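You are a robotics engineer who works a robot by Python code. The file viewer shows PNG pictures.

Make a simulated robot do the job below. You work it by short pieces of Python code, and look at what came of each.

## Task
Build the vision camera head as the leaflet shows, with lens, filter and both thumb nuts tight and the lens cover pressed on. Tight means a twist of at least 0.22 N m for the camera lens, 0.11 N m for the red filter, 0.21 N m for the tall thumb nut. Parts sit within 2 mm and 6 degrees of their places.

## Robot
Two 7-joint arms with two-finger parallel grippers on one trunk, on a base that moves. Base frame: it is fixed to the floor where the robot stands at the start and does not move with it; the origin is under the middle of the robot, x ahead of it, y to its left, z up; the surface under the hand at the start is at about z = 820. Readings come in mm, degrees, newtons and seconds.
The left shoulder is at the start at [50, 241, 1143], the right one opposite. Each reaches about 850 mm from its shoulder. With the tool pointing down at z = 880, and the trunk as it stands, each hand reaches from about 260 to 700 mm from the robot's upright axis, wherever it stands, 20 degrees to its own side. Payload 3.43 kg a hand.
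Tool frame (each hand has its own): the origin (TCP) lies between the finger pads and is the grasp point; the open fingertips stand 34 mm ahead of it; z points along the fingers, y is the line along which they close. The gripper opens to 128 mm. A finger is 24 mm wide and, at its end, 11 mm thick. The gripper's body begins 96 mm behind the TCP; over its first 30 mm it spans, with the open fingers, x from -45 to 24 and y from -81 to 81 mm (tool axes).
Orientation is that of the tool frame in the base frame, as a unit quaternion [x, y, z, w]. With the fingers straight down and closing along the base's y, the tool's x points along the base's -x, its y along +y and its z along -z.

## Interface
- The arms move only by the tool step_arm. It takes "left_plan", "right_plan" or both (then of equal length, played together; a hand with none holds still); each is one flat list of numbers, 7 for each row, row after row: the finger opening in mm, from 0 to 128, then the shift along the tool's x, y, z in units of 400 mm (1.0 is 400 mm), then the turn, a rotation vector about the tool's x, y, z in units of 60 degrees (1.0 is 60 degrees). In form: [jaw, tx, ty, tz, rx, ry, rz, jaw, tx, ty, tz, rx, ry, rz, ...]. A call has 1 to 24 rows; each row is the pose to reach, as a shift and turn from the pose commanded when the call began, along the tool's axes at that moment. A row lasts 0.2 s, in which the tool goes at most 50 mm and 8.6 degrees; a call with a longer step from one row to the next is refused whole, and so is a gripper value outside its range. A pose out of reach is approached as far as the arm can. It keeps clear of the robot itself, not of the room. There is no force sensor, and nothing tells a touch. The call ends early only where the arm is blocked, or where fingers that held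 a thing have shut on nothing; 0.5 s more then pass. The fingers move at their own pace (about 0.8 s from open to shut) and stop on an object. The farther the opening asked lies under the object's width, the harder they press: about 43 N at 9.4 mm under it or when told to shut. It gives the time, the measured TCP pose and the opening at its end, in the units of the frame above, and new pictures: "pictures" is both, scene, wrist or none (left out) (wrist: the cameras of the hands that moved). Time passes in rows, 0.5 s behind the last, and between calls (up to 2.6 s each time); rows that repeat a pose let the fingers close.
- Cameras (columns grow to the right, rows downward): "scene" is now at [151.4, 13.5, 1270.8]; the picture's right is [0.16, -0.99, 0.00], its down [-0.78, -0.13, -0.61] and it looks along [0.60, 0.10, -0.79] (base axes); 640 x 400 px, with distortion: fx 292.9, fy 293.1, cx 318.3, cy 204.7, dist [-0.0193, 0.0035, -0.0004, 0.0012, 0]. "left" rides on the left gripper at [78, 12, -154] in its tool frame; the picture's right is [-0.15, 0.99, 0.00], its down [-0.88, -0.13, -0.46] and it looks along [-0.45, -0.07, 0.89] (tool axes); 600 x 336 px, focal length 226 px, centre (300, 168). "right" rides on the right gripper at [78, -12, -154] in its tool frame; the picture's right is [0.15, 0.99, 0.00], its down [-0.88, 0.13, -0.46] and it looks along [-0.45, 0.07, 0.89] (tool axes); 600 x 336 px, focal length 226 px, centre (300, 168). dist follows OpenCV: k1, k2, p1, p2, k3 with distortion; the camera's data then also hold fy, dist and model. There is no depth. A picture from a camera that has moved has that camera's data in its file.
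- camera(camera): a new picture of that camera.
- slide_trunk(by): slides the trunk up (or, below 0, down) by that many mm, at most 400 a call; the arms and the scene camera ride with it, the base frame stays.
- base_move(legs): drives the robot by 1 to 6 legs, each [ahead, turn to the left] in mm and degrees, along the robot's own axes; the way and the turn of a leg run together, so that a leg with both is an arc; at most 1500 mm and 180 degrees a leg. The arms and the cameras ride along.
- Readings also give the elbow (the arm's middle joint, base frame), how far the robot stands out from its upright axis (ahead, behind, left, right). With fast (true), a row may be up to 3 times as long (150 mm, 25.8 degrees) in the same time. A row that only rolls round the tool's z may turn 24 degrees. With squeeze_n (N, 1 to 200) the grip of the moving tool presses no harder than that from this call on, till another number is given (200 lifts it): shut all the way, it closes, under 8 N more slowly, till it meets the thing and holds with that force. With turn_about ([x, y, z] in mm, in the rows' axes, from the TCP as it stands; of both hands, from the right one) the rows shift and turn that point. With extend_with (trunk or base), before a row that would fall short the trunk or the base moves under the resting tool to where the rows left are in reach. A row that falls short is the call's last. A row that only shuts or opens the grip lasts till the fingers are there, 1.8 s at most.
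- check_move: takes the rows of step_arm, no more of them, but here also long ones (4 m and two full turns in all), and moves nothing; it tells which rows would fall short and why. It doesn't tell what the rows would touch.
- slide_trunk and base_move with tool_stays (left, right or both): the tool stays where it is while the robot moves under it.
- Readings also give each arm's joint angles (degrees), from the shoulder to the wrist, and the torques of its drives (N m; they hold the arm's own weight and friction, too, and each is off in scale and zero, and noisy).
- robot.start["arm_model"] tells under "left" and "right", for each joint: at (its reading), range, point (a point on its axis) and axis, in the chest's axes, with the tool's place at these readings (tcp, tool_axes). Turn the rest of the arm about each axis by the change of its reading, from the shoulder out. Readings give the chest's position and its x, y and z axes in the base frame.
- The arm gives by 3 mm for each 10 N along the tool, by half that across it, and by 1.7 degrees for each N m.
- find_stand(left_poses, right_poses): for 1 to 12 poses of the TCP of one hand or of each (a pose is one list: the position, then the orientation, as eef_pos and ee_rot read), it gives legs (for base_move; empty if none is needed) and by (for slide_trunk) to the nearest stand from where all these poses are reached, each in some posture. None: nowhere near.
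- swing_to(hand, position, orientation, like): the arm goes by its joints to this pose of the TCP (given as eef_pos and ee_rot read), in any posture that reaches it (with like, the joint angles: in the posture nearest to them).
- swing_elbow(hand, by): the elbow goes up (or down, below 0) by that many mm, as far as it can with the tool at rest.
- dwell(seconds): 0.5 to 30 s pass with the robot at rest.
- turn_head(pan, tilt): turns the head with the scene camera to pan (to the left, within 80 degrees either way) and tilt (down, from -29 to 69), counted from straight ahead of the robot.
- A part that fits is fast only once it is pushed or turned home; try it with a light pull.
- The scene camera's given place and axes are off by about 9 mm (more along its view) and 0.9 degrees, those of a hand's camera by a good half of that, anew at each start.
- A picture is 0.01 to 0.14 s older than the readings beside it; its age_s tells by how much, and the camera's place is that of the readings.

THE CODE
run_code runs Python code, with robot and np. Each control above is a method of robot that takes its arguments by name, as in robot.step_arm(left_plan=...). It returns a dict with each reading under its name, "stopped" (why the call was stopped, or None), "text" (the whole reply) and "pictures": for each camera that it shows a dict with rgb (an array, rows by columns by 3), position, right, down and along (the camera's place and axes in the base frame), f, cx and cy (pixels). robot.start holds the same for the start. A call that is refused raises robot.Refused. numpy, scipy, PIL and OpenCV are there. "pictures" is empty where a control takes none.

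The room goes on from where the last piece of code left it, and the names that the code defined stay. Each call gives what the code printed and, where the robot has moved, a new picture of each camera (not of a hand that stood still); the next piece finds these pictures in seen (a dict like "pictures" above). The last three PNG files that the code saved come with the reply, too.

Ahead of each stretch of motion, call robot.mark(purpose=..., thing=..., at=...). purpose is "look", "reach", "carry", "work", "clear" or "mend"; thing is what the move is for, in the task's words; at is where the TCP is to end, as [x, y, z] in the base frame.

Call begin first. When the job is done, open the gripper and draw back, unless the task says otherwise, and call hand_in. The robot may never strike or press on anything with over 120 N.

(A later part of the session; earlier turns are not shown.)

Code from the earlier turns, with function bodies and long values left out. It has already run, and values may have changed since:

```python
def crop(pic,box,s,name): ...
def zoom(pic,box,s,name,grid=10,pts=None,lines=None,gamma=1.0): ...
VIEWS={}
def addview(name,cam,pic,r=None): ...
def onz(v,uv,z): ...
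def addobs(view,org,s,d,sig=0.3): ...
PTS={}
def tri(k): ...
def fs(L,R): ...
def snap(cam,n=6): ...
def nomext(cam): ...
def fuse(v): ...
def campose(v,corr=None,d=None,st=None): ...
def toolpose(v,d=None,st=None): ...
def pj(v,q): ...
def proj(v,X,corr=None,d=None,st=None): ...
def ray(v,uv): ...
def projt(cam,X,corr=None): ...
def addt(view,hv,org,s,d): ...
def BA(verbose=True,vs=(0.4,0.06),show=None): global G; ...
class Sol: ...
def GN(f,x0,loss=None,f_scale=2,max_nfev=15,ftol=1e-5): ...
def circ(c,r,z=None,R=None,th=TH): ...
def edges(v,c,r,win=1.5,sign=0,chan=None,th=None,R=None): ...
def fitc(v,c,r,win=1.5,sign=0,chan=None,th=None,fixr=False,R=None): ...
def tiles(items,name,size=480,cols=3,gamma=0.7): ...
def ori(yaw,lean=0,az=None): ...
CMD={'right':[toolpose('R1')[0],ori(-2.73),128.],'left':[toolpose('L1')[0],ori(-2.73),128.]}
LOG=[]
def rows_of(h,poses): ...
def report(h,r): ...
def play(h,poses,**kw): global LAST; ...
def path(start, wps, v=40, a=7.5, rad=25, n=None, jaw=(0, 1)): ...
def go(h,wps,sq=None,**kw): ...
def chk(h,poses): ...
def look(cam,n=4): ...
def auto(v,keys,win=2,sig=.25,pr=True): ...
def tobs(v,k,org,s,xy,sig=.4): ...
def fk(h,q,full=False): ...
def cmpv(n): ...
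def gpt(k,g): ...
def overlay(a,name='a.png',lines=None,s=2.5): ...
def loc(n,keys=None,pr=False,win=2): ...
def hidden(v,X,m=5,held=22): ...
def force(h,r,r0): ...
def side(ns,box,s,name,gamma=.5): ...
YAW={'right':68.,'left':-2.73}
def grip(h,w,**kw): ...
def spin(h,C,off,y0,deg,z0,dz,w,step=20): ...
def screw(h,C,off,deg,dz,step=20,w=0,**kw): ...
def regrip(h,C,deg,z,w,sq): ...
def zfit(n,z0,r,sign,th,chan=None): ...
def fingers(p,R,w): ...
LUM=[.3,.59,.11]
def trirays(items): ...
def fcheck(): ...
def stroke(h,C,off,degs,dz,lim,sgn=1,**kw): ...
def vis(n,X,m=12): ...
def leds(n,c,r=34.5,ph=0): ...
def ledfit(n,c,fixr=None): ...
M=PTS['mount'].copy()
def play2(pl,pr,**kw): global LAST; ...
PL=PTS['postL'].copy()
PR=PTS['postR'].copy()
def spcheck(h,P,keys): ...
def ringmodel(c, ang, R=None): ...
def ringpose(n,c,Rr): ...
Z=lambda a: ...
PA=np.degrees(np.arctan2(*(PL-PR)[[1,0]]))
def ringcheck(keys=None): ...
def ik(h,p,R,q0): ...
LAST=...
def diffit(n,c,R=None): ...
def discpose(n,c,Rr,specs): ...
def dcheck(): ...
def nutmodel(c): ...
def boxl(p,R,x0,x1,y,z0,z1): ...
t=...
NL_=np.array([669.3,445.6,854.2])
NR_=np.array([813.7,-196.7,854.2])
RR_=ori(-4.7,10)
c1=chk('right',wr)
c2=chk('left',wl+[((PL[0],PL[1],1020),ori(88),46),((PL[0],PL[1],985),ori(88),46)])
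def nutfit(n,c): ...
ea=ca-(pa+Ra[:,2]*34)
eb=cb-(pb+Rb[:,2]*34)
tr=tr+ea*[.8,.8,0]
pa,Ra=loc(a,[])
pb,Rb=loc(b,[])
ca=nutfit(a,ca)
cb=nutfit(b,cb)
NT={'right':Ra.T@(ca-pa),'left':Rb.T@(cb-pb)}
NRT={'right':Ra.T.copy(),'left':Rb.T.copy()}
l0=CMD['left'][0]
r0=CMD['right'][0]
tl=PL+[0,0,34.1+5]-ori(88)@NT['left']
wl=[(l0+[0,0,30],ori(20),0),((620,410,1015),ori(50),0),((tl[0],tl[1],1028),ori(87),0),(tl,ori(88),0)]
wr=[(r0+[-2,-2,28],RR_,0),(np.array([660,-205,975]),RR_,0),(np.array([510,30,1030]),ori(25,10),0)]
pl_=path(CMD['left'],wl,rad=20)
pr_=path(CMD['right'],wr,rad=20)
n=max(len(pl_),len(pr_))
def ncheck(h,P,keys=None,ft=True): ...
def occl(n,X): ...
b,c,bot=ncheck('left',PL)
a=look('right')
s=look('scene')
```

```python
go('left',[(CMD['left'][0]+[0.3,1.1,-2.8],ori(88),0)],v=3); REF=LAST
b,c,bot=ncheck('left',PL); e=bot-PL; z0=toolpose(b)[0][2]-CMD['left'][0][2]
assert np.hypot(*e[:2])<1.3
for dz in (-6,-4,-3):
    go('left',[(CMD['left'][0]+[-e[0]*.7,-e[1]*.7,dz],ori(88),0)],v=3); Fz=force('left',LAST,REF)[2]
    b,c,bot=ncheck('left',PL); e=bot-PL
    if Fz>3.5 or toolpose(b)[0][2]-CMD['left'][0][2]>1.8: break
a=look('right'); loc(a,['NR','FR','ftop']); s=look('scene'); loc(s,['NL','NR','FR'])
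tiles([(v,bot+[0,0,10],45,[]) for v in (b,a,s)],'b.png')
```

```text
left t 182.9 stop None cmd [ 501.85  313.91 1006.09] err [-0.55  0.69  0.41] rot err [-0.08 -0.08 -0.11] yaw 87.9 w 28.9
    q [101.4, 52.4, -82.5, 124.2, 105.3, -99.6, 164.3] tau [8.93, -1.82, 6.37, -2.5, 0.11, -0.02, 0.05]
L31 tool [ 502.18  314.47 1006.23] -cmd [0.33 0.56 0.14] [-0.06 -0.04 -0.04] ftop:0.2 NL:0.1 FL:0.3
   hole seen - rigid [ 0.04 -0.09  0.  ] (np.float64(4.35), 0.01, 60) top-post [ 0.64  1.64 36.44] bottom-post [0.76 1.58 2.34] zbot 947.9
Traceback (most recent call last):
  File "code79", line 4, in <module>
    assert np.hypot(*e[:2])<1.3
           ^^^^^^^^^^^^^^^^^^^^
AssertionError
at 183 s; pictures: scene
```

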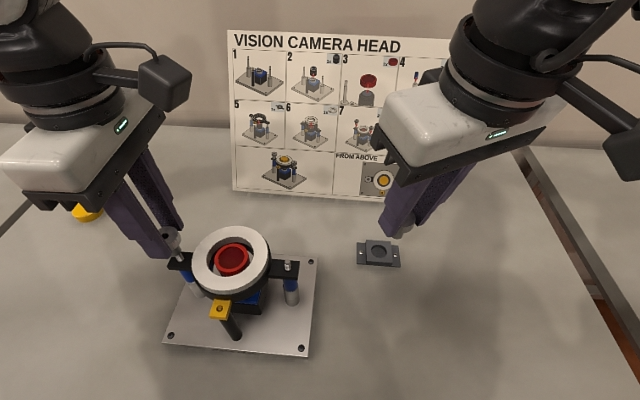

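```python
go('left',[(CMD['left'][0]+[-e[0]*.6,-e[1]*.6,-1],ori(88),0)],n=3); REF=LAST
b,c,bot=ncheck('left',PL); e=bot-PL
assert np.hypot(*e[:2])<1.3
for dz in (-6,-4,-3):
    go('left',[(CMD['left'][0]+[-e[0]*.6,-e[1]*.6,dz],ori(88),0)],v=2); Fz=force('left',LAST,REF)[2]
    b,c,bot=ncheck('left',PL); e=bot-PL
    if Fz>3.5 or toolpose(b)[0][2]-CMD['left'][0][2]>1.8: break
a=look('right'); loc(a,['NR','FR','ftop']); s=look('scene'); loc(s,['NL','NR','FR'])
tiles([(v,bot+[0,0,10],45,[]) for v in (b,a,s)],'b.png')
```

```text
left t 183.8 stop None cmd [ 501.4   312.96 1005.09] err [-0.   -0.46  0.11] rot err [-0.08 -0.08 -0.11] yaw 87.9 w 28.9
    q [101.5, 52.1, -82.5, 124.1, 105.3, -99.6, 164.5] tau [8.68, -1.67, 6.08, -2.44, -0.01, 0.05, 0.08]
L32 tool [ 502.36  313.36 1005.37] -cmd [0.96 0.4  0.28] [-0.01  0.   -0.07] ftop:0.2 NL:0.3 FL:0.1
   hole seen - rigid [-0.04 -0.1   0.  ] (np.float64(4.38), 0.0, 60) top-post [ 0.8   0.55 35.58] bottom-post [0.89 0.51 1.48] zbot 947.1
left t 185.1 stop None cmd [500.86 312.65 999.09] err [-0.16 -1.35 -1.39] rot err [ 0.    0.16 -0.11] yaw 87.9 w 28.9
    q [100.6, 52.1, -83.0, 124.5, 104.2, -98.8, 164.7] tau [8.42, -1.06, 6.28, -1.77, -0.02, 0.19, 0.06]
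    F on tool (chest axes) [0.05 0.52 0.29] dtau [-0.26  0.61  0.2   0.67 -0.01  0.14 -0.02]
L33 tool [501.97 312.21 998.32] -cmd [ 1.11 -0.44 -0.77] [ 0.05  0.05 -0.05] ftop:0.2 NL:0.1 FL:0.1
   hole seen - rigid [-0.03 -0.14  0.  ] (np.float64(4.29), 0.08, 60) top-post [ 0.4  -0.58 28.53] bottom-post [ 0.46 -0.58 -5.57] zbot 940.0
left t 186.2 stop None cmd [500.59 313.   995.09] err [ 0.81 -1.1  -0.09] rot err [ 0.    0.   -0.11] yaw 87.9 w 29.2
    q [100.1, 52.4, -83.3, 125.0, 103.6, -98.4, 164.7] tau [8.31, -1.79, 6.13, -2.15, 0.1, 0.04, 0.07]
    F on tool (chest axes) [0.53 0.15 0.16] dtau [-0.37 -0.12  0.05  0.29  0.11 -0.01 -0.01]
L34 tool [501.62 312.8  994.34] -cmd [ 1.03 -0.2  -0.75] [ 0.04  0.01 -0.05] ftop:0.2 NL:0.2 FL:0.2
   hole seen - rigid [-0.03 -0.13  0.  ] (np.float64(4.27), 0.08, 60) top-post [ 0.06  0.01 24.55] bottom-post [ 0.15  0.01 -9.55] zbot 936.0
left t 186.9 stop None cmd [500.5  312.99 992.09] err [ 0.3  -0.89  1.51] rot err [-0.08 -0.08 -0.11] yaw 87.9 w 29.0
    q [99.9, 52.5, -83.3, 125.1, 103.3, -98.3, 164.7] tau [7.33, -1.5, 4.96, -0.9, 0.59, 0.09, 0.09]
    F on tool (chest axes) [2.66 0.84 3.69] dtau [-1.35  0.17 -1.12  1.54  0.6   0.04  0.01]
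L35 tool [501.91 312.88 993.58] -cmd [ 1.41 -0.11  1.49] [-0.03 -0.1  -0.  ] ftop:0.2 NL:0.1 FL:0.1
   hole seen - rigid [-0.03 -0.17  0.  ] (np.float64(4.27), 0.09, 60) top-post [ 0.39  0.06 23.79] bottom-post [  0.54   0.02 -10.31] zbot 935.3
R60 tool [ 508.78   32.17 1031.84] -cmd [-1.22  2.17  1.84] [ 0.16 -0.05 -0.28] NR:0.1 FR:0.1 ftop:0.1
S26 [-0.   -0.12  0.01  0.01  0.    0.01] NL:0.1 NR:0.0 FR:0.1
at 187 s; pictures: scene, left, b.png
```

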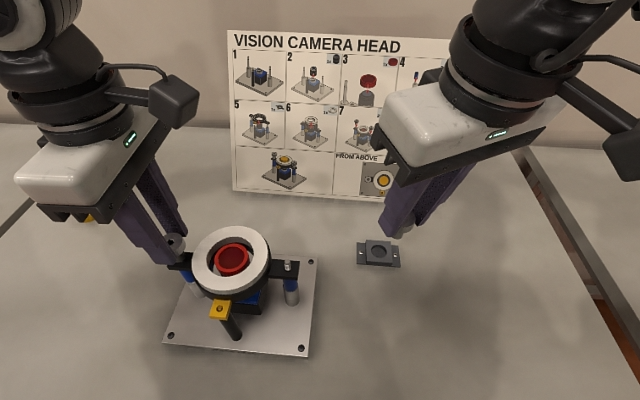

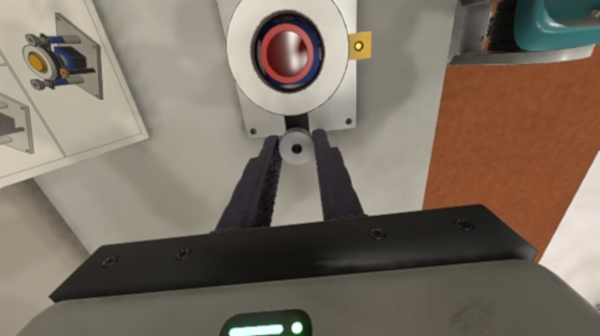

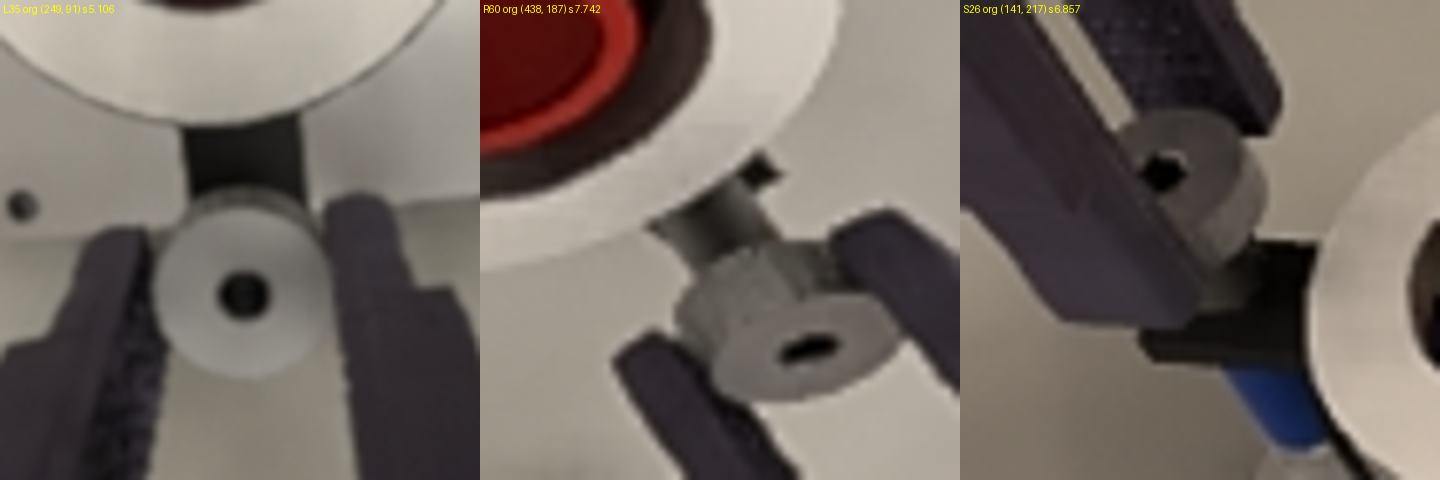

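```python
robot.mark(purpose="work", thing="left thumb nut", at=[PL[0],PL[1],988.5])
CL=PL+[-0.4,0.1,0]
c1=chk('left',spin('left',CL,(-.2,0),88,320,992,-1.1,0,22)); assert 'every row' in c1['text']
t=stroke('left',CL,(-0.2,0),(320,),-1.25,0.08,sgn=-1); force('left',LAST,REF)
def nstate(h,P):
    n=look(h)
    if vis(n,PTS['ftop'],20) and all(vis(n,q,3) for q in circ(PTS['ftop'],12)[::9]): auto(n,['ftop'],sig=.2,pr=False)
    p,R=loc(n,[k for k in ('NL','NR','FL','FR') if vis(n,PTS[k],7) and not occl(n,PTS[k])])
    f=fitc(n,np.r_[P[:2],p[2]-24.2],4.3,3,1,LUM); pc=campose(VIEWS[n])[0]; d=f[0]-pc; tt=((P-pc)[:2]@d[:2])/(d[:2]@d[:2]); print('   nut top z by axis %.1f'%(pc+d*tt)[2],'post in tool',(R.T@(np.r_[P[:2],p[2]-28]-p))[:2]); return n,p,R
n,p,R=nstate('left',PL)
if not t:
    regrip('left',CL,320,991.6,46,22); n,p,R=nstate('left',PL); off=(R.T@(PL-p))[:2]*[1,0]
    t=stroke('left',CL,off,(320,),-1.4,0.08,sgn=-1); n,p,R=nstate('left',PL)
```

```text
left hand would fall short: row 9, 10, 11, 12, 13, 14, 15 (row 9: joint 3, 7 at its end (1 is at the shoulder); short by 1.0 mm and 139.0 degrees; another posture of the arm reaches the last pose; with extend_with the robot looks for a place from which the rows are in reach)
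Traceback (most recent call last):
  File "code81", line 4, in <module>
    c1=chk('left',spin('left',CL,(-.2,0),88,320,992,-1.1,0,22)); assert 'every row' in c1['text']
                                                                        ^^^^^^^^^^^^^^^^^^^^^^^^^
AssertionError
at 187 s; pictures: scene
```

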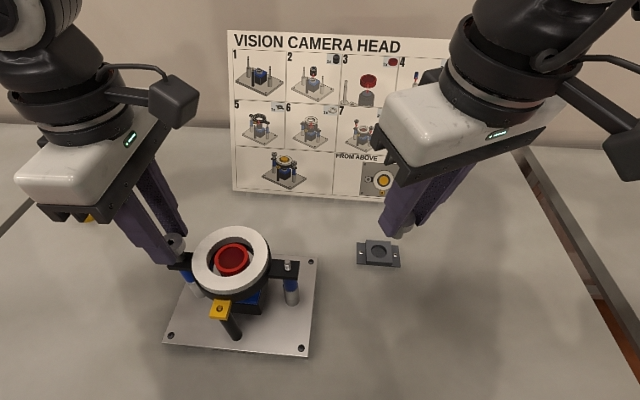

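```python
def chk(h,poses):
    A=np.array(rows_of(h,poses)).reshape(-1,7); prev=np.zeros(3)
    for r_ in A:
        v=r_[4:].copy(); n=np.linalg.norm(v)
        if n>1e-6: r_[4:]=min((v,v*(1-6/n)),key=lambda u:np.linalg.norm(u-prev))
        prev=r_[4:]
    r=robot.check_move(**{h+'_plan':[float(x) for x in A.ravel()]}); print(r['text']); return r
c1=chk('left',spin('left',CL,(-.2,0),88,320,992,-1.1,0,22)); assert 'every row' in c1['text']
t=stroke('left',CL,(-0.2,0),(320,),-1.25,0.08,sgn=-1); force('left',LAST,REF)
def nstate(h,P):
    n=look(h)
    if vis(n,PTS['ftop'],20) and all(vis(n,q,3) for q in circ(PTS['ftop'],12)[::9]): auto(n,['ftop'],sig=.2,pr=False)
    p,R=loc(n,[k for k in ('NL','NR','FL','FR') if vis(n,PTS[k],7) and not occl(n,PTS[k])])
    f=fitc(n,np.r_[P[:2],p[2]-24.2],4.3,3,1,LUM); pc=campose(VIEWS[n])[0]; d=f[0]-pc; tt=((P-pc)[:2]@d[:2])/(d[:2]@d[:2]); print('   nut top z by axis %.1f'%(pc+d*tt)[2],'post in tool',(R.T@(np.r_[P[:2],p[2]-28]-p))[:2]); return n,p,R
n,p,R=nstate('left',PL)
if not t:
    regrip('left',CL,320,991.6,46,22); n,p,R=nstate('left',PL); off=(R.T@(PL-p))[:2]*[1,0]
    t=stroke('left',CL,off,(320,),-1.4,0.08,sgn=-1); n,p,R=nstate('left',PL)
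```

```text
every row is in reach
left t 190.3 stop None cmd [501.25 312.97 990.98] err [-0.35  0.73  1.42] rot err [ 0.   0.  -0.1] yaw 127.9 w 29.2
    q [87.9, 50.6, -69.8, 124.9, 99.8, -106.0, -153.9] tau [7.77, -1.04, 5.51, -1.02, 0.18, 0.47, 0.03]
    F on tool (chest axes) [0.77 1.8  2.94] dtau [-0.91  0.63 -0.57  1.42  0.19  0.42 -0.05]
L36 tool [501.7  313.02 992.59] -cmd [0.45 0.04 1.61] [ 0.04  0.01 -0.11] ftop:0.2 NR:0.3 FL:0.2
   nut top z by axis 968.2 post in tool [-0.1   0.14]
left t 195.7 stop None cmd [501.13 313.13 991.6 ] err [-0.03  1.17  0.1 ] rot err [0.24 0.08 0.22] yaw 88.2 w 28.9
    q [103.5, 52.5, -87.8, 124.9, 104.3, -96.0, 164.4] tau [8.3, -1.92, 6.27, -2.44, 0.1, 0.02, 0.05]
L37 tool [502.   312.97 991.38] -cmd [ 0.87 -0.16 -0.22] [0.18 0.12 0.25] ftop:0.1 NL:0.1 FL:0.1
   nut top z by axis 968.0 post in tool [0.04 0.41]
left t 199.2 stop None cmd [501.07 313.21 990.36] err [ 0.43 -0.61  0.54] rot err [-0.2  -0.16 -0.21] yaw 127.8 w 28.9
    q [87.9, 51.1, -70.1, 125.3, 99.6, -105.4, -154.2] tau [7.82, 0.07, 5.53, -1.33, -0.26, -0.43, 0.03]
L38 tool [501.41 313.18 990.69] -cmd [ 0.34 -0.03  0.34] [-0.19 -0.2  -0.18] ftop:0.2 NR:0.4 FL:0.1
   nut top z by axis 966.8 post in tool [0.06 0.02]
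at 199 s; pictures: scene, left
```

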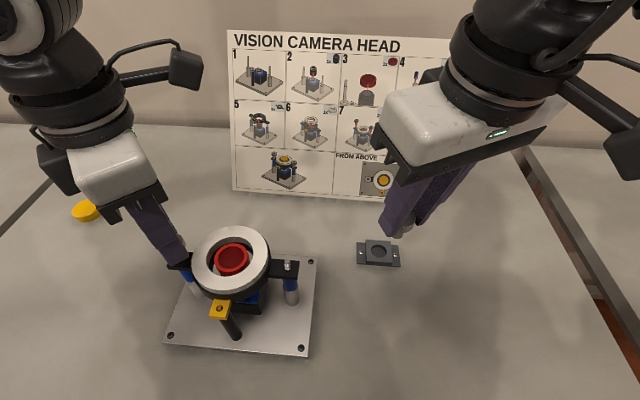

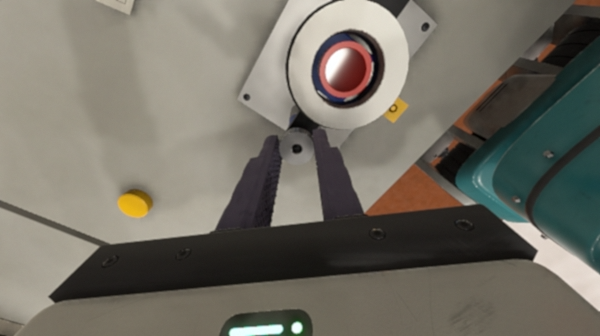

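```python
for z,degs in ((989.7,(320,)),(988.5,(160,80,80)),(987.4,(80,80,80,80))):
    regrip('left',CL,320,z,46,24); n,p,R=nstate('left',PL); off=(R.T@(PL-p))[:2]*[1,0]
    t=stroke('left',CL,off,degs,-1.3,0.08,sgn=-1); n,p,R=nstate('left',PL)
    if t: break
```

```text
left t 204.7 stop None cmd [501.13 313.13 989.7 ] err [-0.23  0.27  0.6 ] rot err [-0.08  0.08 -0.19] yaw 87.8 w 28.8
    q [102.8, 52.8, -87.1, 125.1, 104.0, -96.1, 163.9] tau [8.23, -1.34, 6.41, -2.04, 0.0, 0.07, 0.11]
L39 tool [502.09 313.39 989.88] -cmd [0.96 0.26 0.18] [-0.1   0.08 -0.17] ftop:0.1 NL:0.1 FL:0.1
   nut top z by axis 966.9 post in tool [0.33 0.51]
left t 208.2 stop None cmd [500.94 313.37 988.54] err [ 0.46 -0.27  0.26] rot err [-0.05 -0.1  -0.21] yaw 127.8 w 28.8
    q [87.4, 51.1, -69.9, 125.5, 99.3, -105.4, -154.0] tau [8.11, -0.8, 6.08, -0.73, 0.63, -0.05, 0.02]
L40 tool [501.23 313.29 988.87] -cmd [ 0.29 -0.08  0.33] [-0.12 -0.15 -0.19] ftop:0.3 NR:0.4 FL:0.1
   nut top z by axis 965.4 post in tool [ 0.29 -0.06]
left t 213.3 stop None cmd [501.13 313.13 988.5 ] err [-0.43 -0.13  0.5 ] rot err [ 0.24 -0.09  0.06] yaw 88.1 w 28.8
    q [102.7, 52.7, -87.4, 125.4, 103.5, -96.0, 164.4] tau [8.14, -1.83, 6.03, -2.27, 0.1, 0.04, 0.05]
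L41 tool [501.9  313.34 988.65] -cmd [0.78 0.21 0.15] [ 0.21 -0.15  0.02] ftop:0.2 NL:0.1 FL:0.2
   nut top z by axis 966.2 post in tool [0.43 0.43]
left t 215.6 stop None cmd [501.28 312.67 987.92] err [-0.38 -1.17 -0.32] rot err [-0.19  0.13 -0.43] yaw -72.4 w 28.8
    q [94.8, 52.3, -78.6, 125.3, 101.4, -100.4, 4.8] tau [9.17, -0.46, 6.52, -1.71, -0.2, -0.68, 0.01]
left t 216.9 stop None cmd [500.7  312.9  987.63] err [-0.2  -1.2  -0.23] rot err [-0.17  0.19  0.13] yaw -151.9 w 28.8
    q [92.0, 51.8, -75.2, 125.2, 100.8, -102.5, -74.3] tau [9.09, 0.11, 6.97, -1.84, -0.29, -0.32, 0.01]
left t 218.2 stop None cmd [500.83 313.51 987.34] err [-0.23 -1.51 -0.24] rot err [ 0.2   0.16 -0.1 ] yaw 127.9 w 28.8
    q [88.2, 50.9, -70.9, 125.1, 99.6, -105.3, -153.9] tau [8.59, -0.49, 6.49, -1.08, -0.25, -0.02, 0.03]
L42 tool [501.32 313.26 987.08] -cmd [ 0.49 -0.25 -0.26] [ 0.18  0.1  -0.08] ftop:0.2 NR:0.3 FL:0.1
   nut top z by axis 964.1 post in tool [ 0.41 -0.01]
left t 223.1 stop None cmd [501.13 313.13 987.4 ] err [-0.83  0.57 -0.3 ] rot err [ 0.    0.   -0.11] yaw 87.9 w 29.4
    q [102.4, 52.9, -87.3, 125.2, 103.6, -95.8, 163.9] tau [8.6, -1.34, 6.39, -1.77, -0.05, 0.08, 0.07]
L43 tool [502.04 313.38 987.13] -cmd [ 0.91  0.25 -0.27] [-0.06  0.1  -0.08] ftop:0.1 NL:0.2 FL:0.2
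   nut top z by axis 964.6 post in tool [0.33 0.45]
left t 224.3 stop None cmd [501.44 313.17 987.11] err [-0.84  0.13 -0.31] rot err [0.11 0.12 0.02] yaw 8.0 w 28.7
    q [97.9, 52.5, -82.3, 125.1, 102.2, -98.7, 84.7] tau [8.44, -1.01, 6.16, -2.22, -0.15, -0.6, 0.02]
left t 225.6 stop None cmd [501.23 312.83 986.82] err [-0.83  0.37 -0.22] rot err [-0.03  0.16 -0.18] yaw -72.2 w 28.7
    q [94.2, 52.2, -78.2, 125.2, 101.2, -100.7, 5.0] tau [9.58, 0.12, 7.21, -2.84, -0.83, -0.6, -0.04]
left t 226.7 stop None cmd [500.85 312.98 986.53] err [ 1.05  0.22 -0.13] rot err [0.22 0.06 0.35] yaw -151.6 w 28.9
    q [91.4, 51.6, -74.8, 125.0, 100.3, -102.9, -74.2] tau [8.42, -1.1, 6.31, -1.64, 0.1, -0.05, -0.06]
left t 228.0 stop None cmd [500.93 313.38 986.24] err [ 0.17 -1.38  0.66] rot err [-0.1   0.05 -0.05] yaw 127.9 w 28.9
    q [88.2, 51.2, -71.3, 125.2, 99.4, -104.7, -154.0] tau [9.03, 0.12, 6.13, -1.36, -0.53, -0.34, -0.06]
L44 tool [501.56 313.04 987.36] -cmd [ 0.62 -0.34  1.12] [-0.07  0.05  0.05] ftop:0.2 NR:0.3 FL:0.1
   nut top z by axis 963.8 post in tool [-0.02 -0.01]
at 228 s; pictures: scene, left
```

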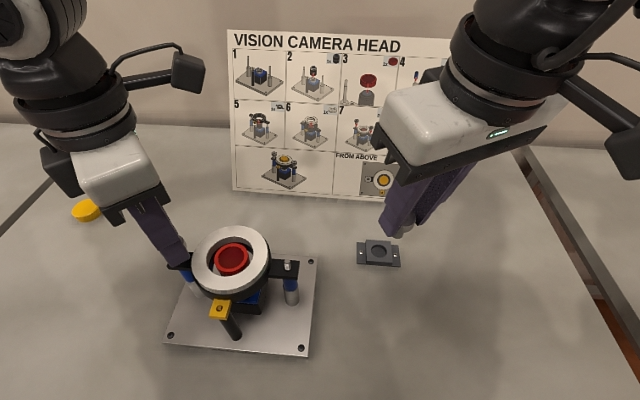

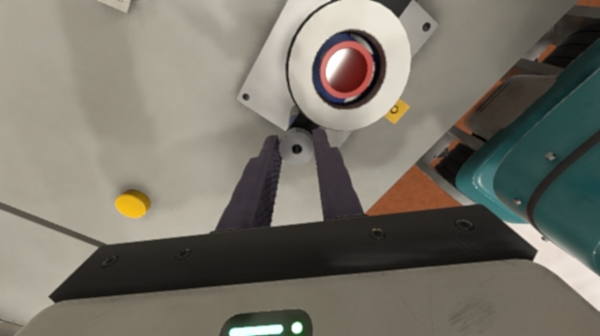

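```python
r=screw('left',CL,(0,0),8,0.3,step=2,squeeze_n=42); n,p,R=nstate('left',PL)
print([l[2]['left_joint torques'][6] for l in LOG if l[0]=='left'])
```

```text
left t 229.0 stop None cmd [501.13 313.13 986.54] err [-0.23 -0.73  0.36] rot err [0.   0.   0.77] yaw 120.8 w 28.5
    q [87.7, 51.1, -70.7, 125.3, 99.2, -105.0, -161.4] tau [8.07, -1.48, 5.77, -1.2, 0.13, 0.31, -0.21]
L45 tool [500.67 313.33 987.39] -cmd [-0.46  0.2   0.84] [-0.01 -0.05  0.69] ftop:0.5 NR:0.6 FL:0.4
   nut top z by axis 964.1 post in tool [ 0.67 -0.56]
[0.06, 0.07, 0.01, 0.1, 0.05, 0.06, 0.09, 0.12, 0.04, 0.08, 0.05, 0.05, 0.12, 0.07, 0.04, 0.04, 0.06, 0.08, 0.03, 0.05, 0.08, 0.06, 0.07, 0.09, 0.03, 0.05, 0.03, 0.11, 0.02, 0.05, 0.01, 0.01, 0.03, 0.07, 0.02, -0.04, -0.06, -0.06, -0.21]
at 229 s; pictures: scene, left
```

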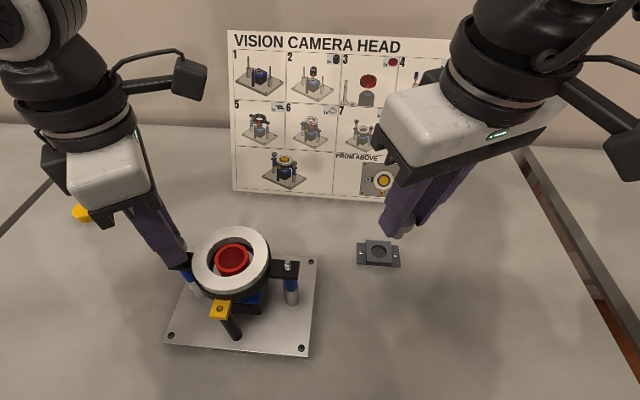

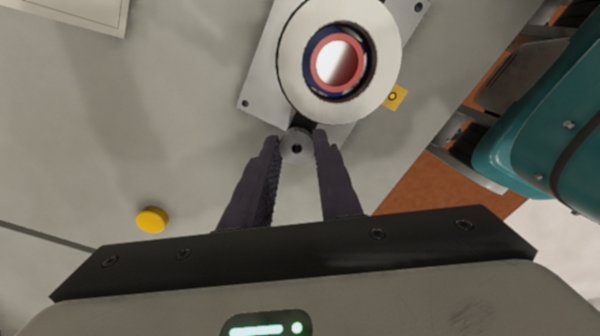

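```python
r=screw('left',CL,(0,0),5,0,step=2.5,squeeze_n=200); n2,p,R=nstate('left',PL)
side(['L44',n,n2],(270,120,325,175),8,'b.png',gamma=1)
```

```text
left t 229.6 stop None cmd [501.13 313.13 986.54] err [-0.13 -1.03  0.36] rot err [-0.1   0.06  0.73] yaw 115.7 w 28.5
    q [87.4, 51.1, -70.4, 125.3, 99.1, -105.1, -166.3] tau [7.9, -1.12, 5.74, -0.82, -0.07, -0.06, -0.26]
L46 tool [501.59 313.12 987.6 ] -cmd [ 0.46 -0.01  1.05] [-0.1   0.03  0.7 ] FL:0.1
   nut top z by axis 964.0 post in tool [0.01 0.06]
at 230 s; pictures: scene, left, b.png
```

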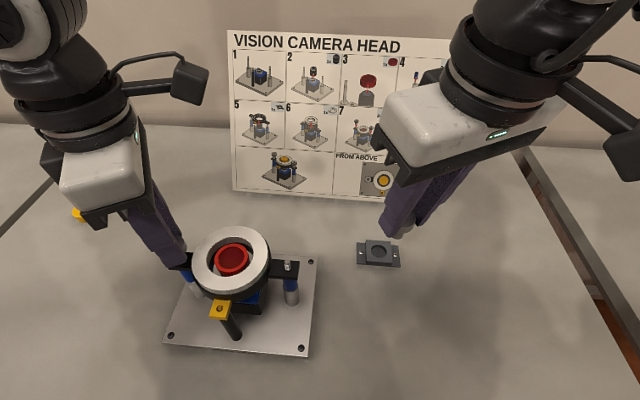

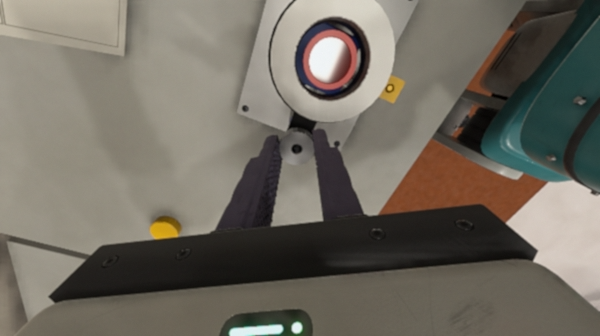

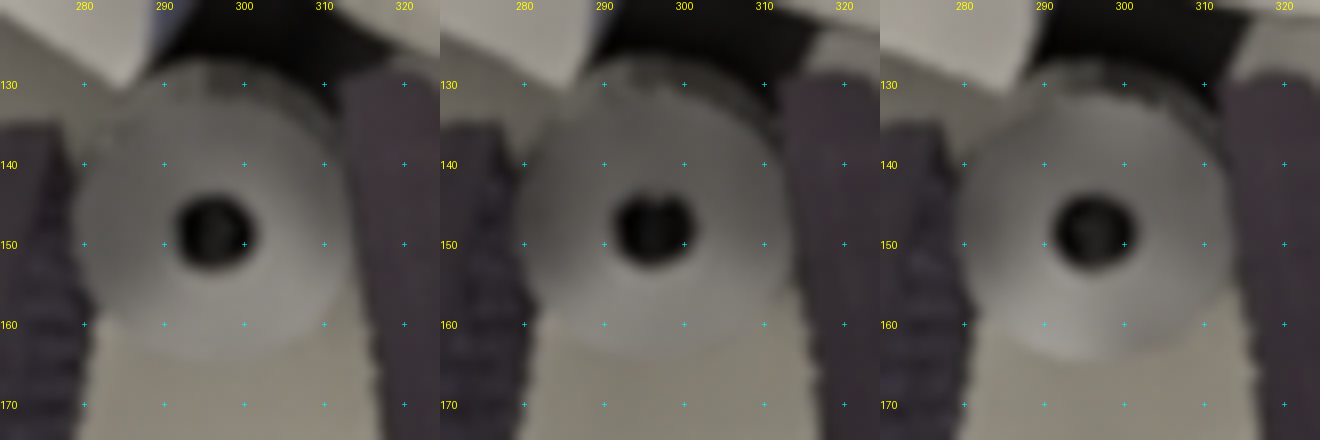

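```python
CV=PTS['cover'].copy()
for n in ('L27','L19','L44','R41'): print(n,fitc(n,CV,24,2,0))
l0=CMD['left'][0]; y=YAW['left']; print(y)
wl=[((l0[0],l0[1],1025),ori(y+8),46),((CV[0]-20,CV[1]-30,990),ori(-140),66),((CV[0],CV[1],900),ori(-116),66)]
assert 'every row' in chk('left',wl+[((CV[0],CV[1],864),ori(-116),66)])['text']
robot.mark(purpose="clear", thing="left thumb nut", at=[CV[0],CV[1],900])
play('left',[(l0,ori(y),46)]*2)
pl_=path(CMD['left'],wl,rad=15)
RN=ori(40,10); tr=PR+[0.7,-1.6,34.1+4]-RN@NT['right']
pr_=path(CMD['right'],[((tr[0],tr[1],1028),RN,0),(tr,RN,0)],v=24,rad=12)
robot.mark(purpose="carry", thing="right thumb nut", at=[tr[0],tr[1],992])
play2(pl_,[tuple(CMD['right'])]*(len(pl_)-len(pr_))+pr_); YAW.update(left=-116.,right=40.); print(len(pl_),len(pr_))
a,c,bot=ncheck('right',PR)
s=look('scene'); loc(s,['NL','NR'])
tiles([(v,bot+[0,0,10],45,l) for l in ([],nutmodel(c)+[circ(PR,3)]) for v in (a,s)],'b.png',cols=2)
```

```text
L27 (array([667.58, 587.79, 835.92]), np.float64(24.3), 0.13, 60)
L19 (array([667.76, 589.07, 835.92]), np.float64(24.3), 0.16, 60)
L44 (array([667.73, 588.17, 835.92]), np.float64(23.93), 0.21, 60)
R41 (array([667.61, 588.54, 835.92]), np.float64(24.29), 0.28, 55)
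-245.0
every row is in reach
left t 230.5 stop None cmd [501.13 313.13 986.54] err [-1.03  1.37  0.46] rot err [-0.1   0.06  0.16] yaw 115.2 w 45.5
    q [87.2, 51.4, -70.3, 125.7, 99.1, -105.1, -166.8] tau [8.8, -0.53, 6.21, -1.36, 0.01, 0.04, 0.05]
left t 234.8 stop None cmd [666.88 588.99 900.  ] err [-0.78 -3.29 -0.9 ] rot err [-0.1  -0.06  0.01] yaw -116.0 w 64.4
    q [82.4, 63.6, -80.1, 73.9, 86.0, -92.0, -103.2] tau [10.55, 0.6, 6.99, 0.4, -0.1, 0.12, 0.11]
right t 234.8 stop None cmd [ 487.2   164.03 1005.73] err [-2.5   0.47  2.17] rot err [-0.18 -0.08 -0.09] yaw 39.9 w 28.8
    q [103.6, 10.6, -84.0, 110.0, -83.0, 88.0, -122.2] tau [11.92, 0.54, 5.65, -2.13, -0.24, -0.06, 0.08]
19 8
R61 tool [ 485.21  164.63 1007.68] -cmd [-1.98  0.6   1.95] [-0.07 -0.1  -0.16] NR:0.1 FR:0.0
   hole seen - rigid [ 0.06 -0.29  0.  ] (np.float64(4.43), 0.09, 60) top-post [-1.23 -1.04 40.05] bottom-post [-1.18 -1.07  5.95] zbot 951.5
S27 [-0.   -0.11  0.03  0.01  0.    0.01] NL:0.1 NR:0.0
at 235 s; pictures: scene, right, left, b.png
```

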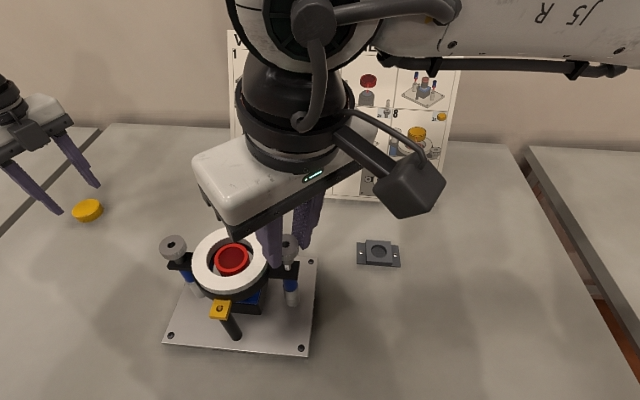

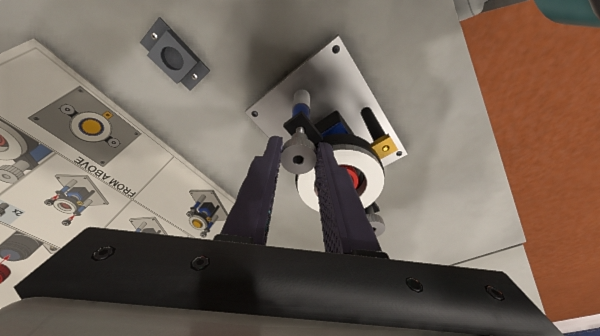

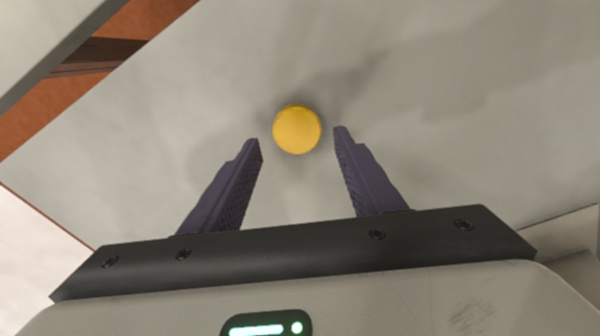

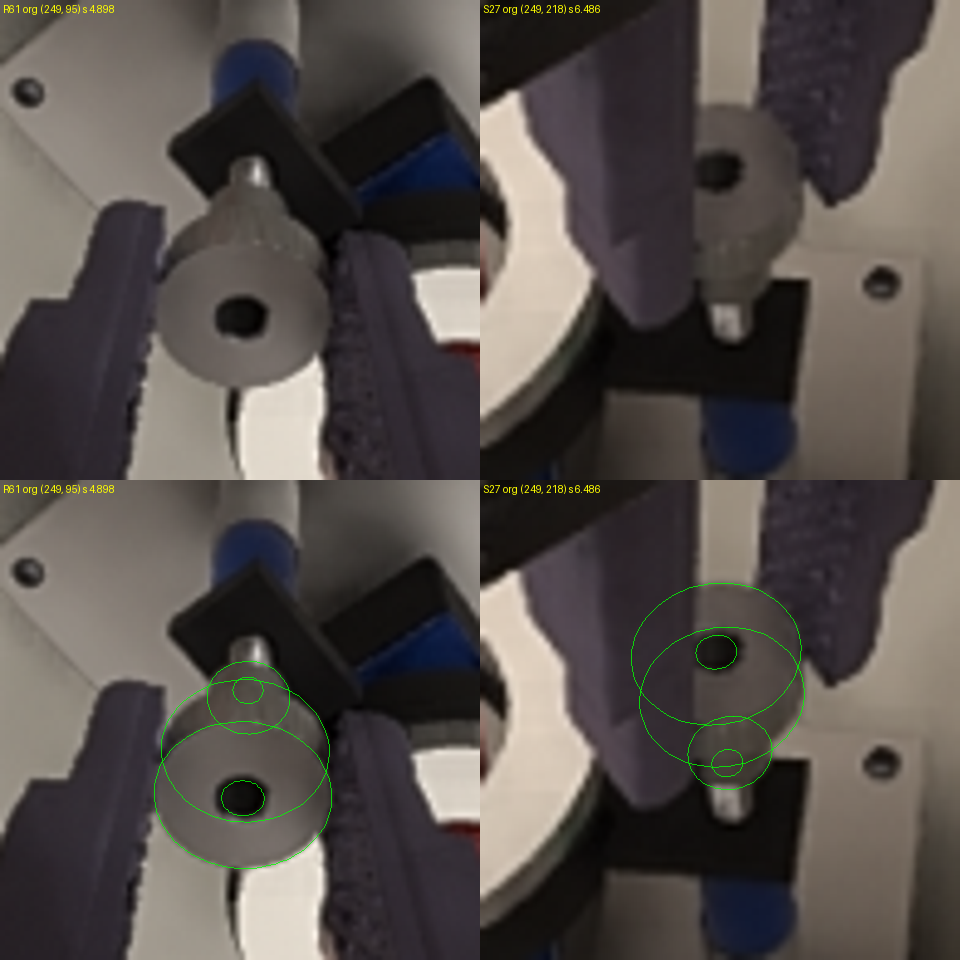

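```python
go('right',[(CMD['right'][0]+[0.8,0.8,-4],RN,0)],n=3); REF=LAST
a,c,bot=ncheck('right',PR); e=bot-PR
if np.hypot(*e[:2])>1.2:
    go('right',[(CMD['right'][0]+[-e[0]*.6,-e[1]*.6,0],RN,0)],n=2); REF=LAST; a,c,bot=ncheck('right',PR); e=bot-PR
assert np.hypot(*e[:2])<1.2
go('right',[(CMD['right'][0]+[-e[0]*.6,-e[1]*.6,-6],RN,0)],v=2); force('right',LAST,REF)
a,c,bot=ncheck('right',PR); e=bot-PR
assert e[2]<-3
go('right',[(CMD['right'][0]+[-e[0]*.6,-e[1]*.6,934.3-bot[2]],RN,0)],v=3); force('right',LAST,REF)
a,c,bot=ncheck('right',PR)
s=look('scene'); loc(s,['NL','NR'])
tiles([(v,bot+[0,0,10],45,[]) for v in (a,s)],'b.png',cols=2)
```

```text
right t 235.7 stop None cmd [ 488.    164.83 1001.73] err [-3.    0.37 -0.03] rot err [-0.18 -0.08 -0.09] yaw 39.9 w 28.8
    q [103.1, 10.4, -84.5, 110.1, -83.7, 87.6, -122.0] tau [11.67, 1.12, 5.61, -1.55, -0.21, -0.13, 0.08]
R62 tool [ 485.52  165.95 1002.56] -cmd [-2.48  1.13  0.83] [-0.11 -0.08 -0.18] NR:0.1 FR:0.0
   hole seen - rigid [ 0.04 -0.29  0.  ] (np.float64(4.4), 0.09, 60) top-post [-0.93  0.27 34.92] bottom-post [-0.89  0.21  0.82] zbot 946.4
right t 237.0 stop None cmd [488.53 164.7  995.73] err [-2.93  1.1   0.47] rot err [-0.19 -0.07 -0.13] yaw 39.9 w 28.8
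    q [102.4, 10.4, -85.2, 110.2, -84.6, 87.1, -122.0] tau [12.26, 1.49, 5.61, -1.78, -0.42, -0.08, 0.05]
    F on tool (chest axes) [-0.88  0.15 -0.48] dtau [ 0.59  0.37  0.   -0.23 -0.21  0.05 -0.03]
R63 tool [486.78 165.91 995.76] -cmd [-1.75  1.21  0.03] [-0.14 -0.02 -0.19] NR:0.1 FR:0.1
   hole seen - rigid [ 0.03 -0.27  0.  ] (np.float64(4.4), 0.13, 60) top-post [ 0.31  0.21 28.12] bottom-post [ 0.32  0.14 -5.98] zbot 939.6
right t 238.0 stop None cmd [488.34 164.62 990.44] err [-1.04 -0.12  0.76] rot err [-0.16  0.18 -0.11] yaw 39.9 w 28.8
    q [102.0, 10.5, -85.6, 110.4, -84.9, 86.8, -122.0] tau [11.8, 1.4, 5.46, -1.94, -0.57, -0.06, 0.07]
    F on tool (chest axes) [-1.56 -0.07  0.38] dtau [ 0.13  0.28 -0.15 -0.39 -0.36  0.07 -0.01]
R64 tool [486.57 165.4  991.02] -cmd [-1.77  0.78  0.58] [-0.08  0.19 -0.13] NR:0.2 FR:0.1
   hole seen - rigid [-0.13 -0.3   0.  ] (np.float64(4.39), 0.11, 60) top-post [ 0.01 -0.27 23.36] bottom-post [ -0.11  -0.31 -10.74] zbot 934.8
S28 [-0.   -0.1   0.01  0.01  0.    0.01] NL:0.1 NR:0.0
at 238 s; pictures: scene, right, b.png
```

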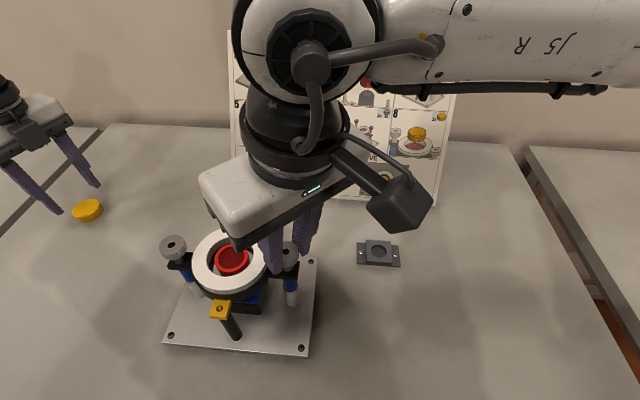

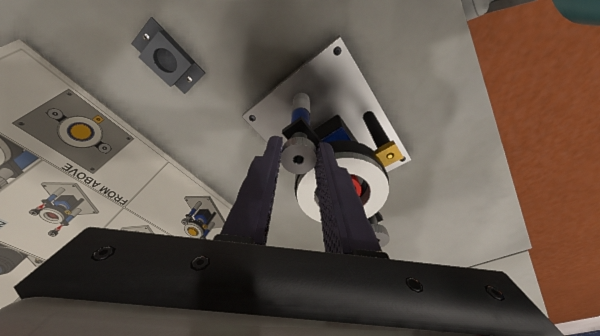

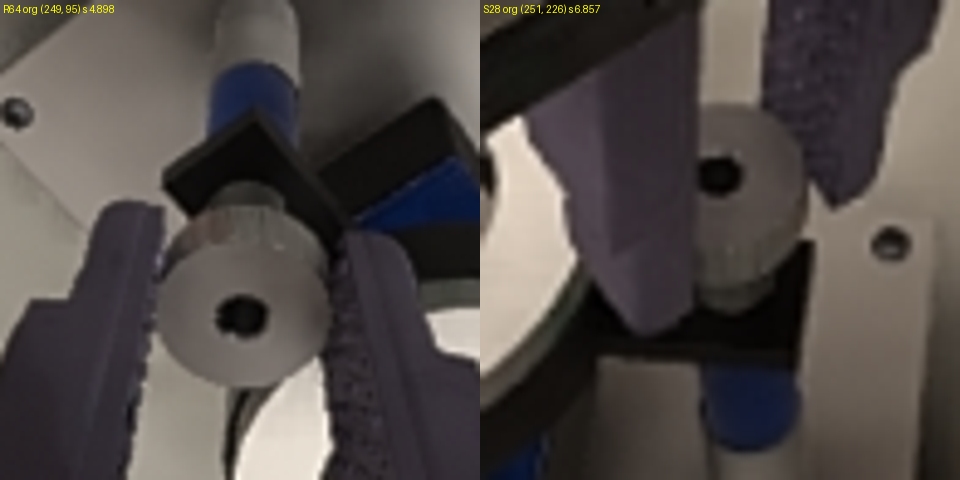

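```python
robot.mark(purpose="work", thing="right thumb nut", at=[PR[0],PR[1],987.5])
CRr=PR+[0.4,-0.9,0]; r0=CMD['right'][0]; tp=np.r_[CRr[:2],991.8]
play('right',[(r0,RN,46)]+path((r0,RN,46),[(tp,ori(72),46)])+[(tp,ori(72),0)],squeeze_n=24); YAW['right']=72.; REF=LAST
n,p,R=nstate('right',PR); off=(R.T@(PR-p))[:2]*[1,0]
play('right',[(tp+[0,0,-1.2],ori(68),0)]); YAW['right']=68.
t=stroke('right',CRr,off,(320,),-1.3,0.2); force('right',LAST,REF); n,p,R=nstate('right',PR)
```

```text
right t 241.6 stop None cmd [491.62 168.61 991.8 ] err [-0.02 -0.51 -1.4 ] rot err [-0.03 -0.16  0.02] yaw 72.0 w 28.8
    q [100.3, 4.9, -84.6, 99.1, -79.0, 94.5, -159.7] tau [12.71, 0.56, 6.04, -0.33, 0.61, 0.03, 0.08]
R65 tool [490.68 169.03 990.98] -cmd [-0.94  0.42 -0.82] [ 0.   -0.15 -0.02] NR:0.1 FR:0.1
   nut top z by axis 968.3 post in tool [-0.6 -0.3]
right t 242.1 stop None cmd [491.62 168.61 990.6 ] err [-0.02 -0.51 -0.2 ] rot err [ 0.06 -0.09  0.24] yaw 68.2 w 28.8
    q [100.4, 5.0, -84.8, 99.2, -78.9, 94.3, -156.0] tau [12.0, 0.37, 5.38, -0.24, 0.87, -0.13, 0.1]
right t 245.5 stop None cmd [491.8  168.06 989.44] err [-0.8   0.64  2.16] rot err [ 0.19 -0.13 -0.27] yaw 107.7 w 28.8
    q [134.3, -2.0, -117.9, 99.1, -44.6, 62.4, 147.2] tau [11.15, 3.24, 4.19, -3.62, 0.08, 0.01, 0.09]
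    F on tool (chest axes) [-4.39  0.61 -0.97] dtau [-1.56  2.68 -1.85 -3.29 -0.53 -0.02  0.01]
R66 tool [491.17 168.58 991.28] -cmd [-0.63  0.53  1.84] [ 0.18 -0.1  -0.27] NR:0.3 FR:0.1
   nut top z by axis 968.0 post in tool [-0.8  -0.26]
at 246 s; pictures: scene, right
```

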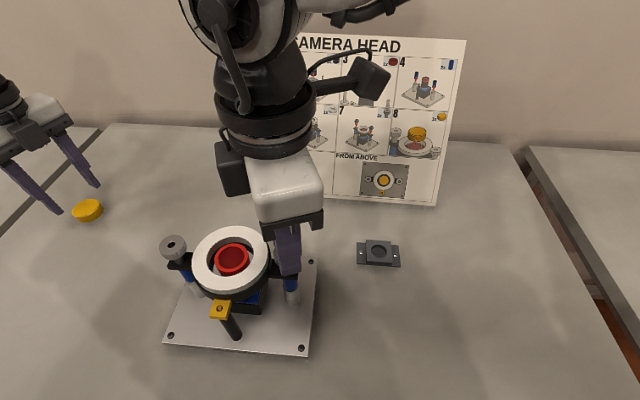

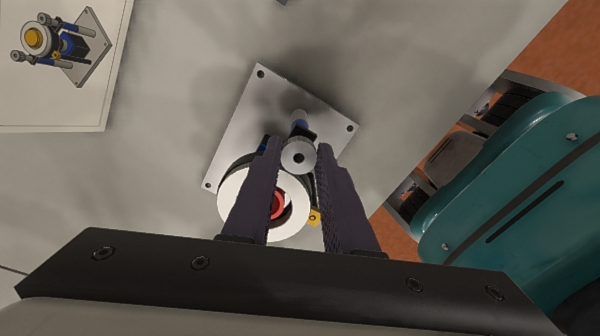

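```python
regrip('right',CRr,325,990.0,46,24); n,p,R=nstate('right',PR); off=(R.T@(PR-p))[:2]*[1,0]
t=stroke('right',CRr,off,(335,),-1.6,0.2); n,p,R=nstate('right',PR)
```

```text
right t 251.0 stop None cmd [491.62 168.61 990.  ] err [-0.52  0.99  0.3 ] rot err [0.12 0.23 0.01] yaw 73.0 w 28.8
    q [100.1, 4.9, -84.7, 98.8, -78.9, 94.3, -161.0] tau [12.76, 0.78, 5.98, -1.35, 0.09, 0.02, 0.05]
R67 tool [491.58 169.94 990.34] -cmd [-0.04  1.33  0.34] [ 0.11  0.25 -0.05] NR:0.1 FR:0.1
   nut top z by axis 968.3 post in tool [0.54 0.08]
right t 254.6 stop None cmd [491.55 169.15 988.51] err [-0.65  0.05  0.69] rot err [-0.09  0.08 -0.3 ] yaw 97.7 w 28.8
    q [134.8, -2.8, -118.6, 98.7, -43.4, 62.0, 156.6] tau [10.95, 3.26, 4.39, -4.29, 0.35, -0.34, 0.07]
R68 tool [491.19 169.81 988.96] -cmd [-0.36  0.66  0.45] [-0.09  0.09 -0.33] NR:0.0 FR:0.1
   nut top z by axis 966.4 post in tool [ 0.26 -0.04]
at 255 s; pictures: scene, right
```

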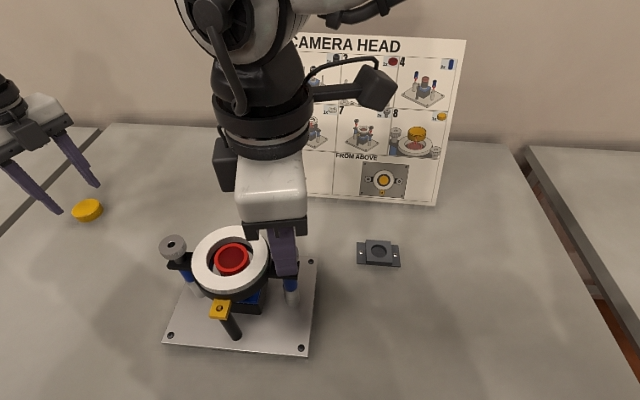

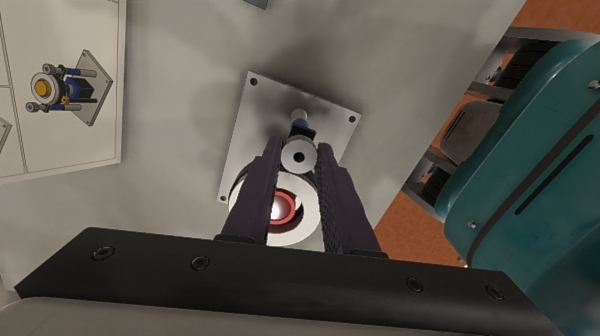

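```python
for z,degs,sq in ((988.8,(335,),24),(987.6,(175,80,80),200),(986.5,(60,60,60,75,80),200)):
    regrip('right',CRr,335,z,46,sq); n,p,R=nstate('right',PR); off=(R.T@(PR-p))[:2]*[1,0]
    t=stroke('right',CRr,off,degs,-1.3,0.2); n,p,R=nstate('right',PR)
    if t: break
```

```text
right t 260.1 stop None cmd [491.62 168.61 988.8 ] err [-0.72 -0.11  1.2 ] rot err [-0.2   0.28  0.01] yaw 73.0 w 29.3
    q [99.8, 4.7, -84.5, 98.7, -79.2, 94.9, -161.0] tau [12.47, 0.8, 6.14, -1.31, 0.09, 0.01, 0.09]
R69 tool [491.4  169.28 989.91] -cmd [-0.22  0.67  1.11] [-0.25  0.21  0.04] NR:0.1 FR:0.2
   nut top z by axis 966.8 post in tool [-0.32  0.18]
right t 263.7 stop None cmd [491.68 168.21 987.59] err [-0.78  0.39  1.01] rot err [ 0.1  -0.24 -0.3 ] yaw 97.7 w 29.2
    q [134.2, -2.2, -118.0, 99.3, -44.8, 62.0, 157.6] tau [10.72, 2.57, 4.36, -3.7, 0.65, 0.31, 0.11]
R70 tool [490.89 169.23 988.02] -cmd [-0.79  1.02  0.43] [ 0.05 -0.22 -0.33] NR:0.1 FR:0.1
   nut top z by axis 965.2 post in tool [-0.22 -0.26]
right t 268.8 stop None cmd [491.62 168.61 987.6 ] err [-0.62  0.49  1.  ] rot err [-0.07  0.09 -0.09] yaw 72.9 w 28.7
    q [99.3, 4.8, -84.2, 98.9, -79.7, 95.0, -160.8] tau [12.88, 0.19, 6.38, -0.99, 0.42, -0.07, 0.06]
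R71 tool [491.11 169.59 988.78] -cmd [-0.51  0.97  1.18] [-0.02  0.07 -0.06] NR:0.1 FR:0.1
   nut top z by axis 965.8 post in tool [ 0.02 -0.16]
right t 270.9 stop None cmd [491.62 168.61 986.97] err [-1.12 -0.41  0.13] rot err [-0.02 -0.16 -0.34] yaw -102.3 w 28.5
    q [112.6, 4.6, -97.1, 99.2, -68.6, 81.8, 11.1] tau [12.3, 0.74, 5.37, -1.41, 0.76, 0.08, 0.11]
right t 272.1 stop None cmd [491.62 168.61 986.68] err [-1.02 -0.41  0.12] rot err [-0.11  0.   -0.18] yaw 177.8 w 28.5
    q [121.0, 2.8, -105.6, 99.1, -60.3, 73.5, 86.9] tau [11.97, 3.32, 4.46, -2.54, 0.14, 0.54, 0.11]
right t 273.3 stop None cmd [491.62 168.62 986.39] err [-1.02 -0.02  0.91] rot err [ 0.15  0.17 -0.46] yaw 97.5 w 28.5
    q [133.1, -1.8, -117.3, 99.0, -45.6, 62.7, 158.2] tau [10.66, 2.76, 3.05, -3.57, 0.17, 0.01, 0.05]
R72 tool [491.14 169.65 986.79] -cmd [-0.48  1.03  0.4 ] [ 0.12  0.16 -0.48] NR:0.1 FR:0.1
   nut top z by axis 964.1 post in tool [ 0.21 -0.14]
right t 278.2 stop None cmd [491.62 168.61 986.5 ] err [-0.92  0.49  1.1 ] rot err [0.   0.   0.17] yaw 73.2 w 28.5
    q [99.0, 4.6, -84.2, 98.9, -80.1, 95.1, -160.7] tau [12.39, -0.06, 6.3, -0.58, 0.74, -0.16, 0.01]
R73 tool [491.26 169.86 986.96] -cmd [-0.36  1.24  0.46] [ 0.02 -0.05  0.09] NR:0.1 FR:0.0
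   nut top z by axis 963.1 post in tool [ 0.36 -0.05]
right t 279.2 stop None cmd [491.98 168.69 986.28] err [-0.98  0.11  1.12] rot err [0.   0.   0.09] yaw 13.1 w 28.5
    q [102.7, 5.0, -87.7, 98.9, -76.9, 91.4, -101.6] tau [12.1, 0.64, 5.24, -0.63, 0.71, -0.14, 0.13]
right t 280.2 stop None cmd [491.87 168.34 986.07] err [-1.07  0.06  1.13] rot err [ 0.11 -0.05 -0.03] yaw -47.0 w 28.5
    q [107.2, 5.1, -92.2, 99.1, -73.2, 86.8, -42.6] tau [11.55, 0.51, 5.4, -1.38, 0.86, -0.07, 0.25]
R74 tool [491.79 169.   986.88] -cmd [-0.09  0.66  0.81] [ 0.03 -0.06 -0.09] ftop:0.1 NR:0.1
   nut top z by axis 963.0 post in tool [ 0.77 -0.1 ]
at 280 s; pictures: scene, right
```

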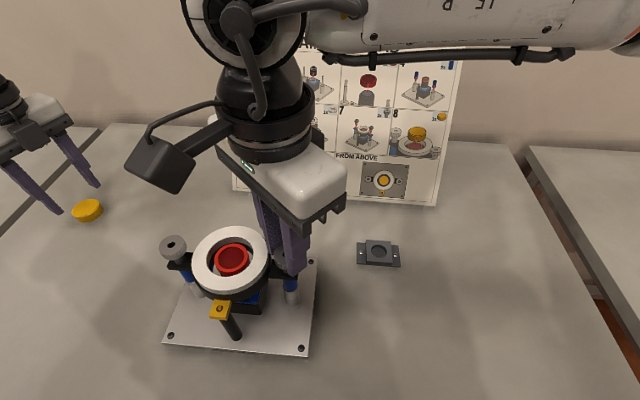

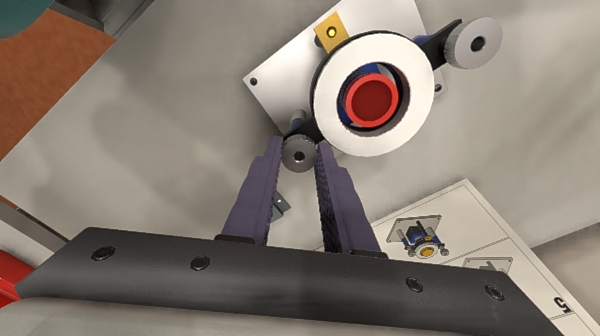

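```python
n0=n
for i in range(3):
    r=screw('right',CRr,(0.5,0),15,0,step=5)
    if r['right_joint torques'][6]>0.4: break
n,p,R=nstate('right',PR)
side(['R73',n0,n],(272,128,327,183),8,'b.png',gamma=.7)
```

```text
right t 281.2 stop None cmd [491.86 168.17 986.07] err [-1.46  0.73  1.03] rot err [ 0.1  -0.06  0.56] yaw -61.4 w 28.5
    q [108.2, 5.0, -93.2, 99.1, -72.4, 85.7, -28.4] tau [12.14, 1.09, 4.5, -2.12, 0.0, -0.17, 0.48]
R75 tool [491.32 169.45 987.  ] -cmd [-0.54  1.28  0.94] [ 0.09 -0.09  0.58] ftop:0.1 NR:0.1
   nut top z by axis 963.7 post in tool [ 0.08 -0.11]
at 281 s; pictures: scene, right, b.png
```

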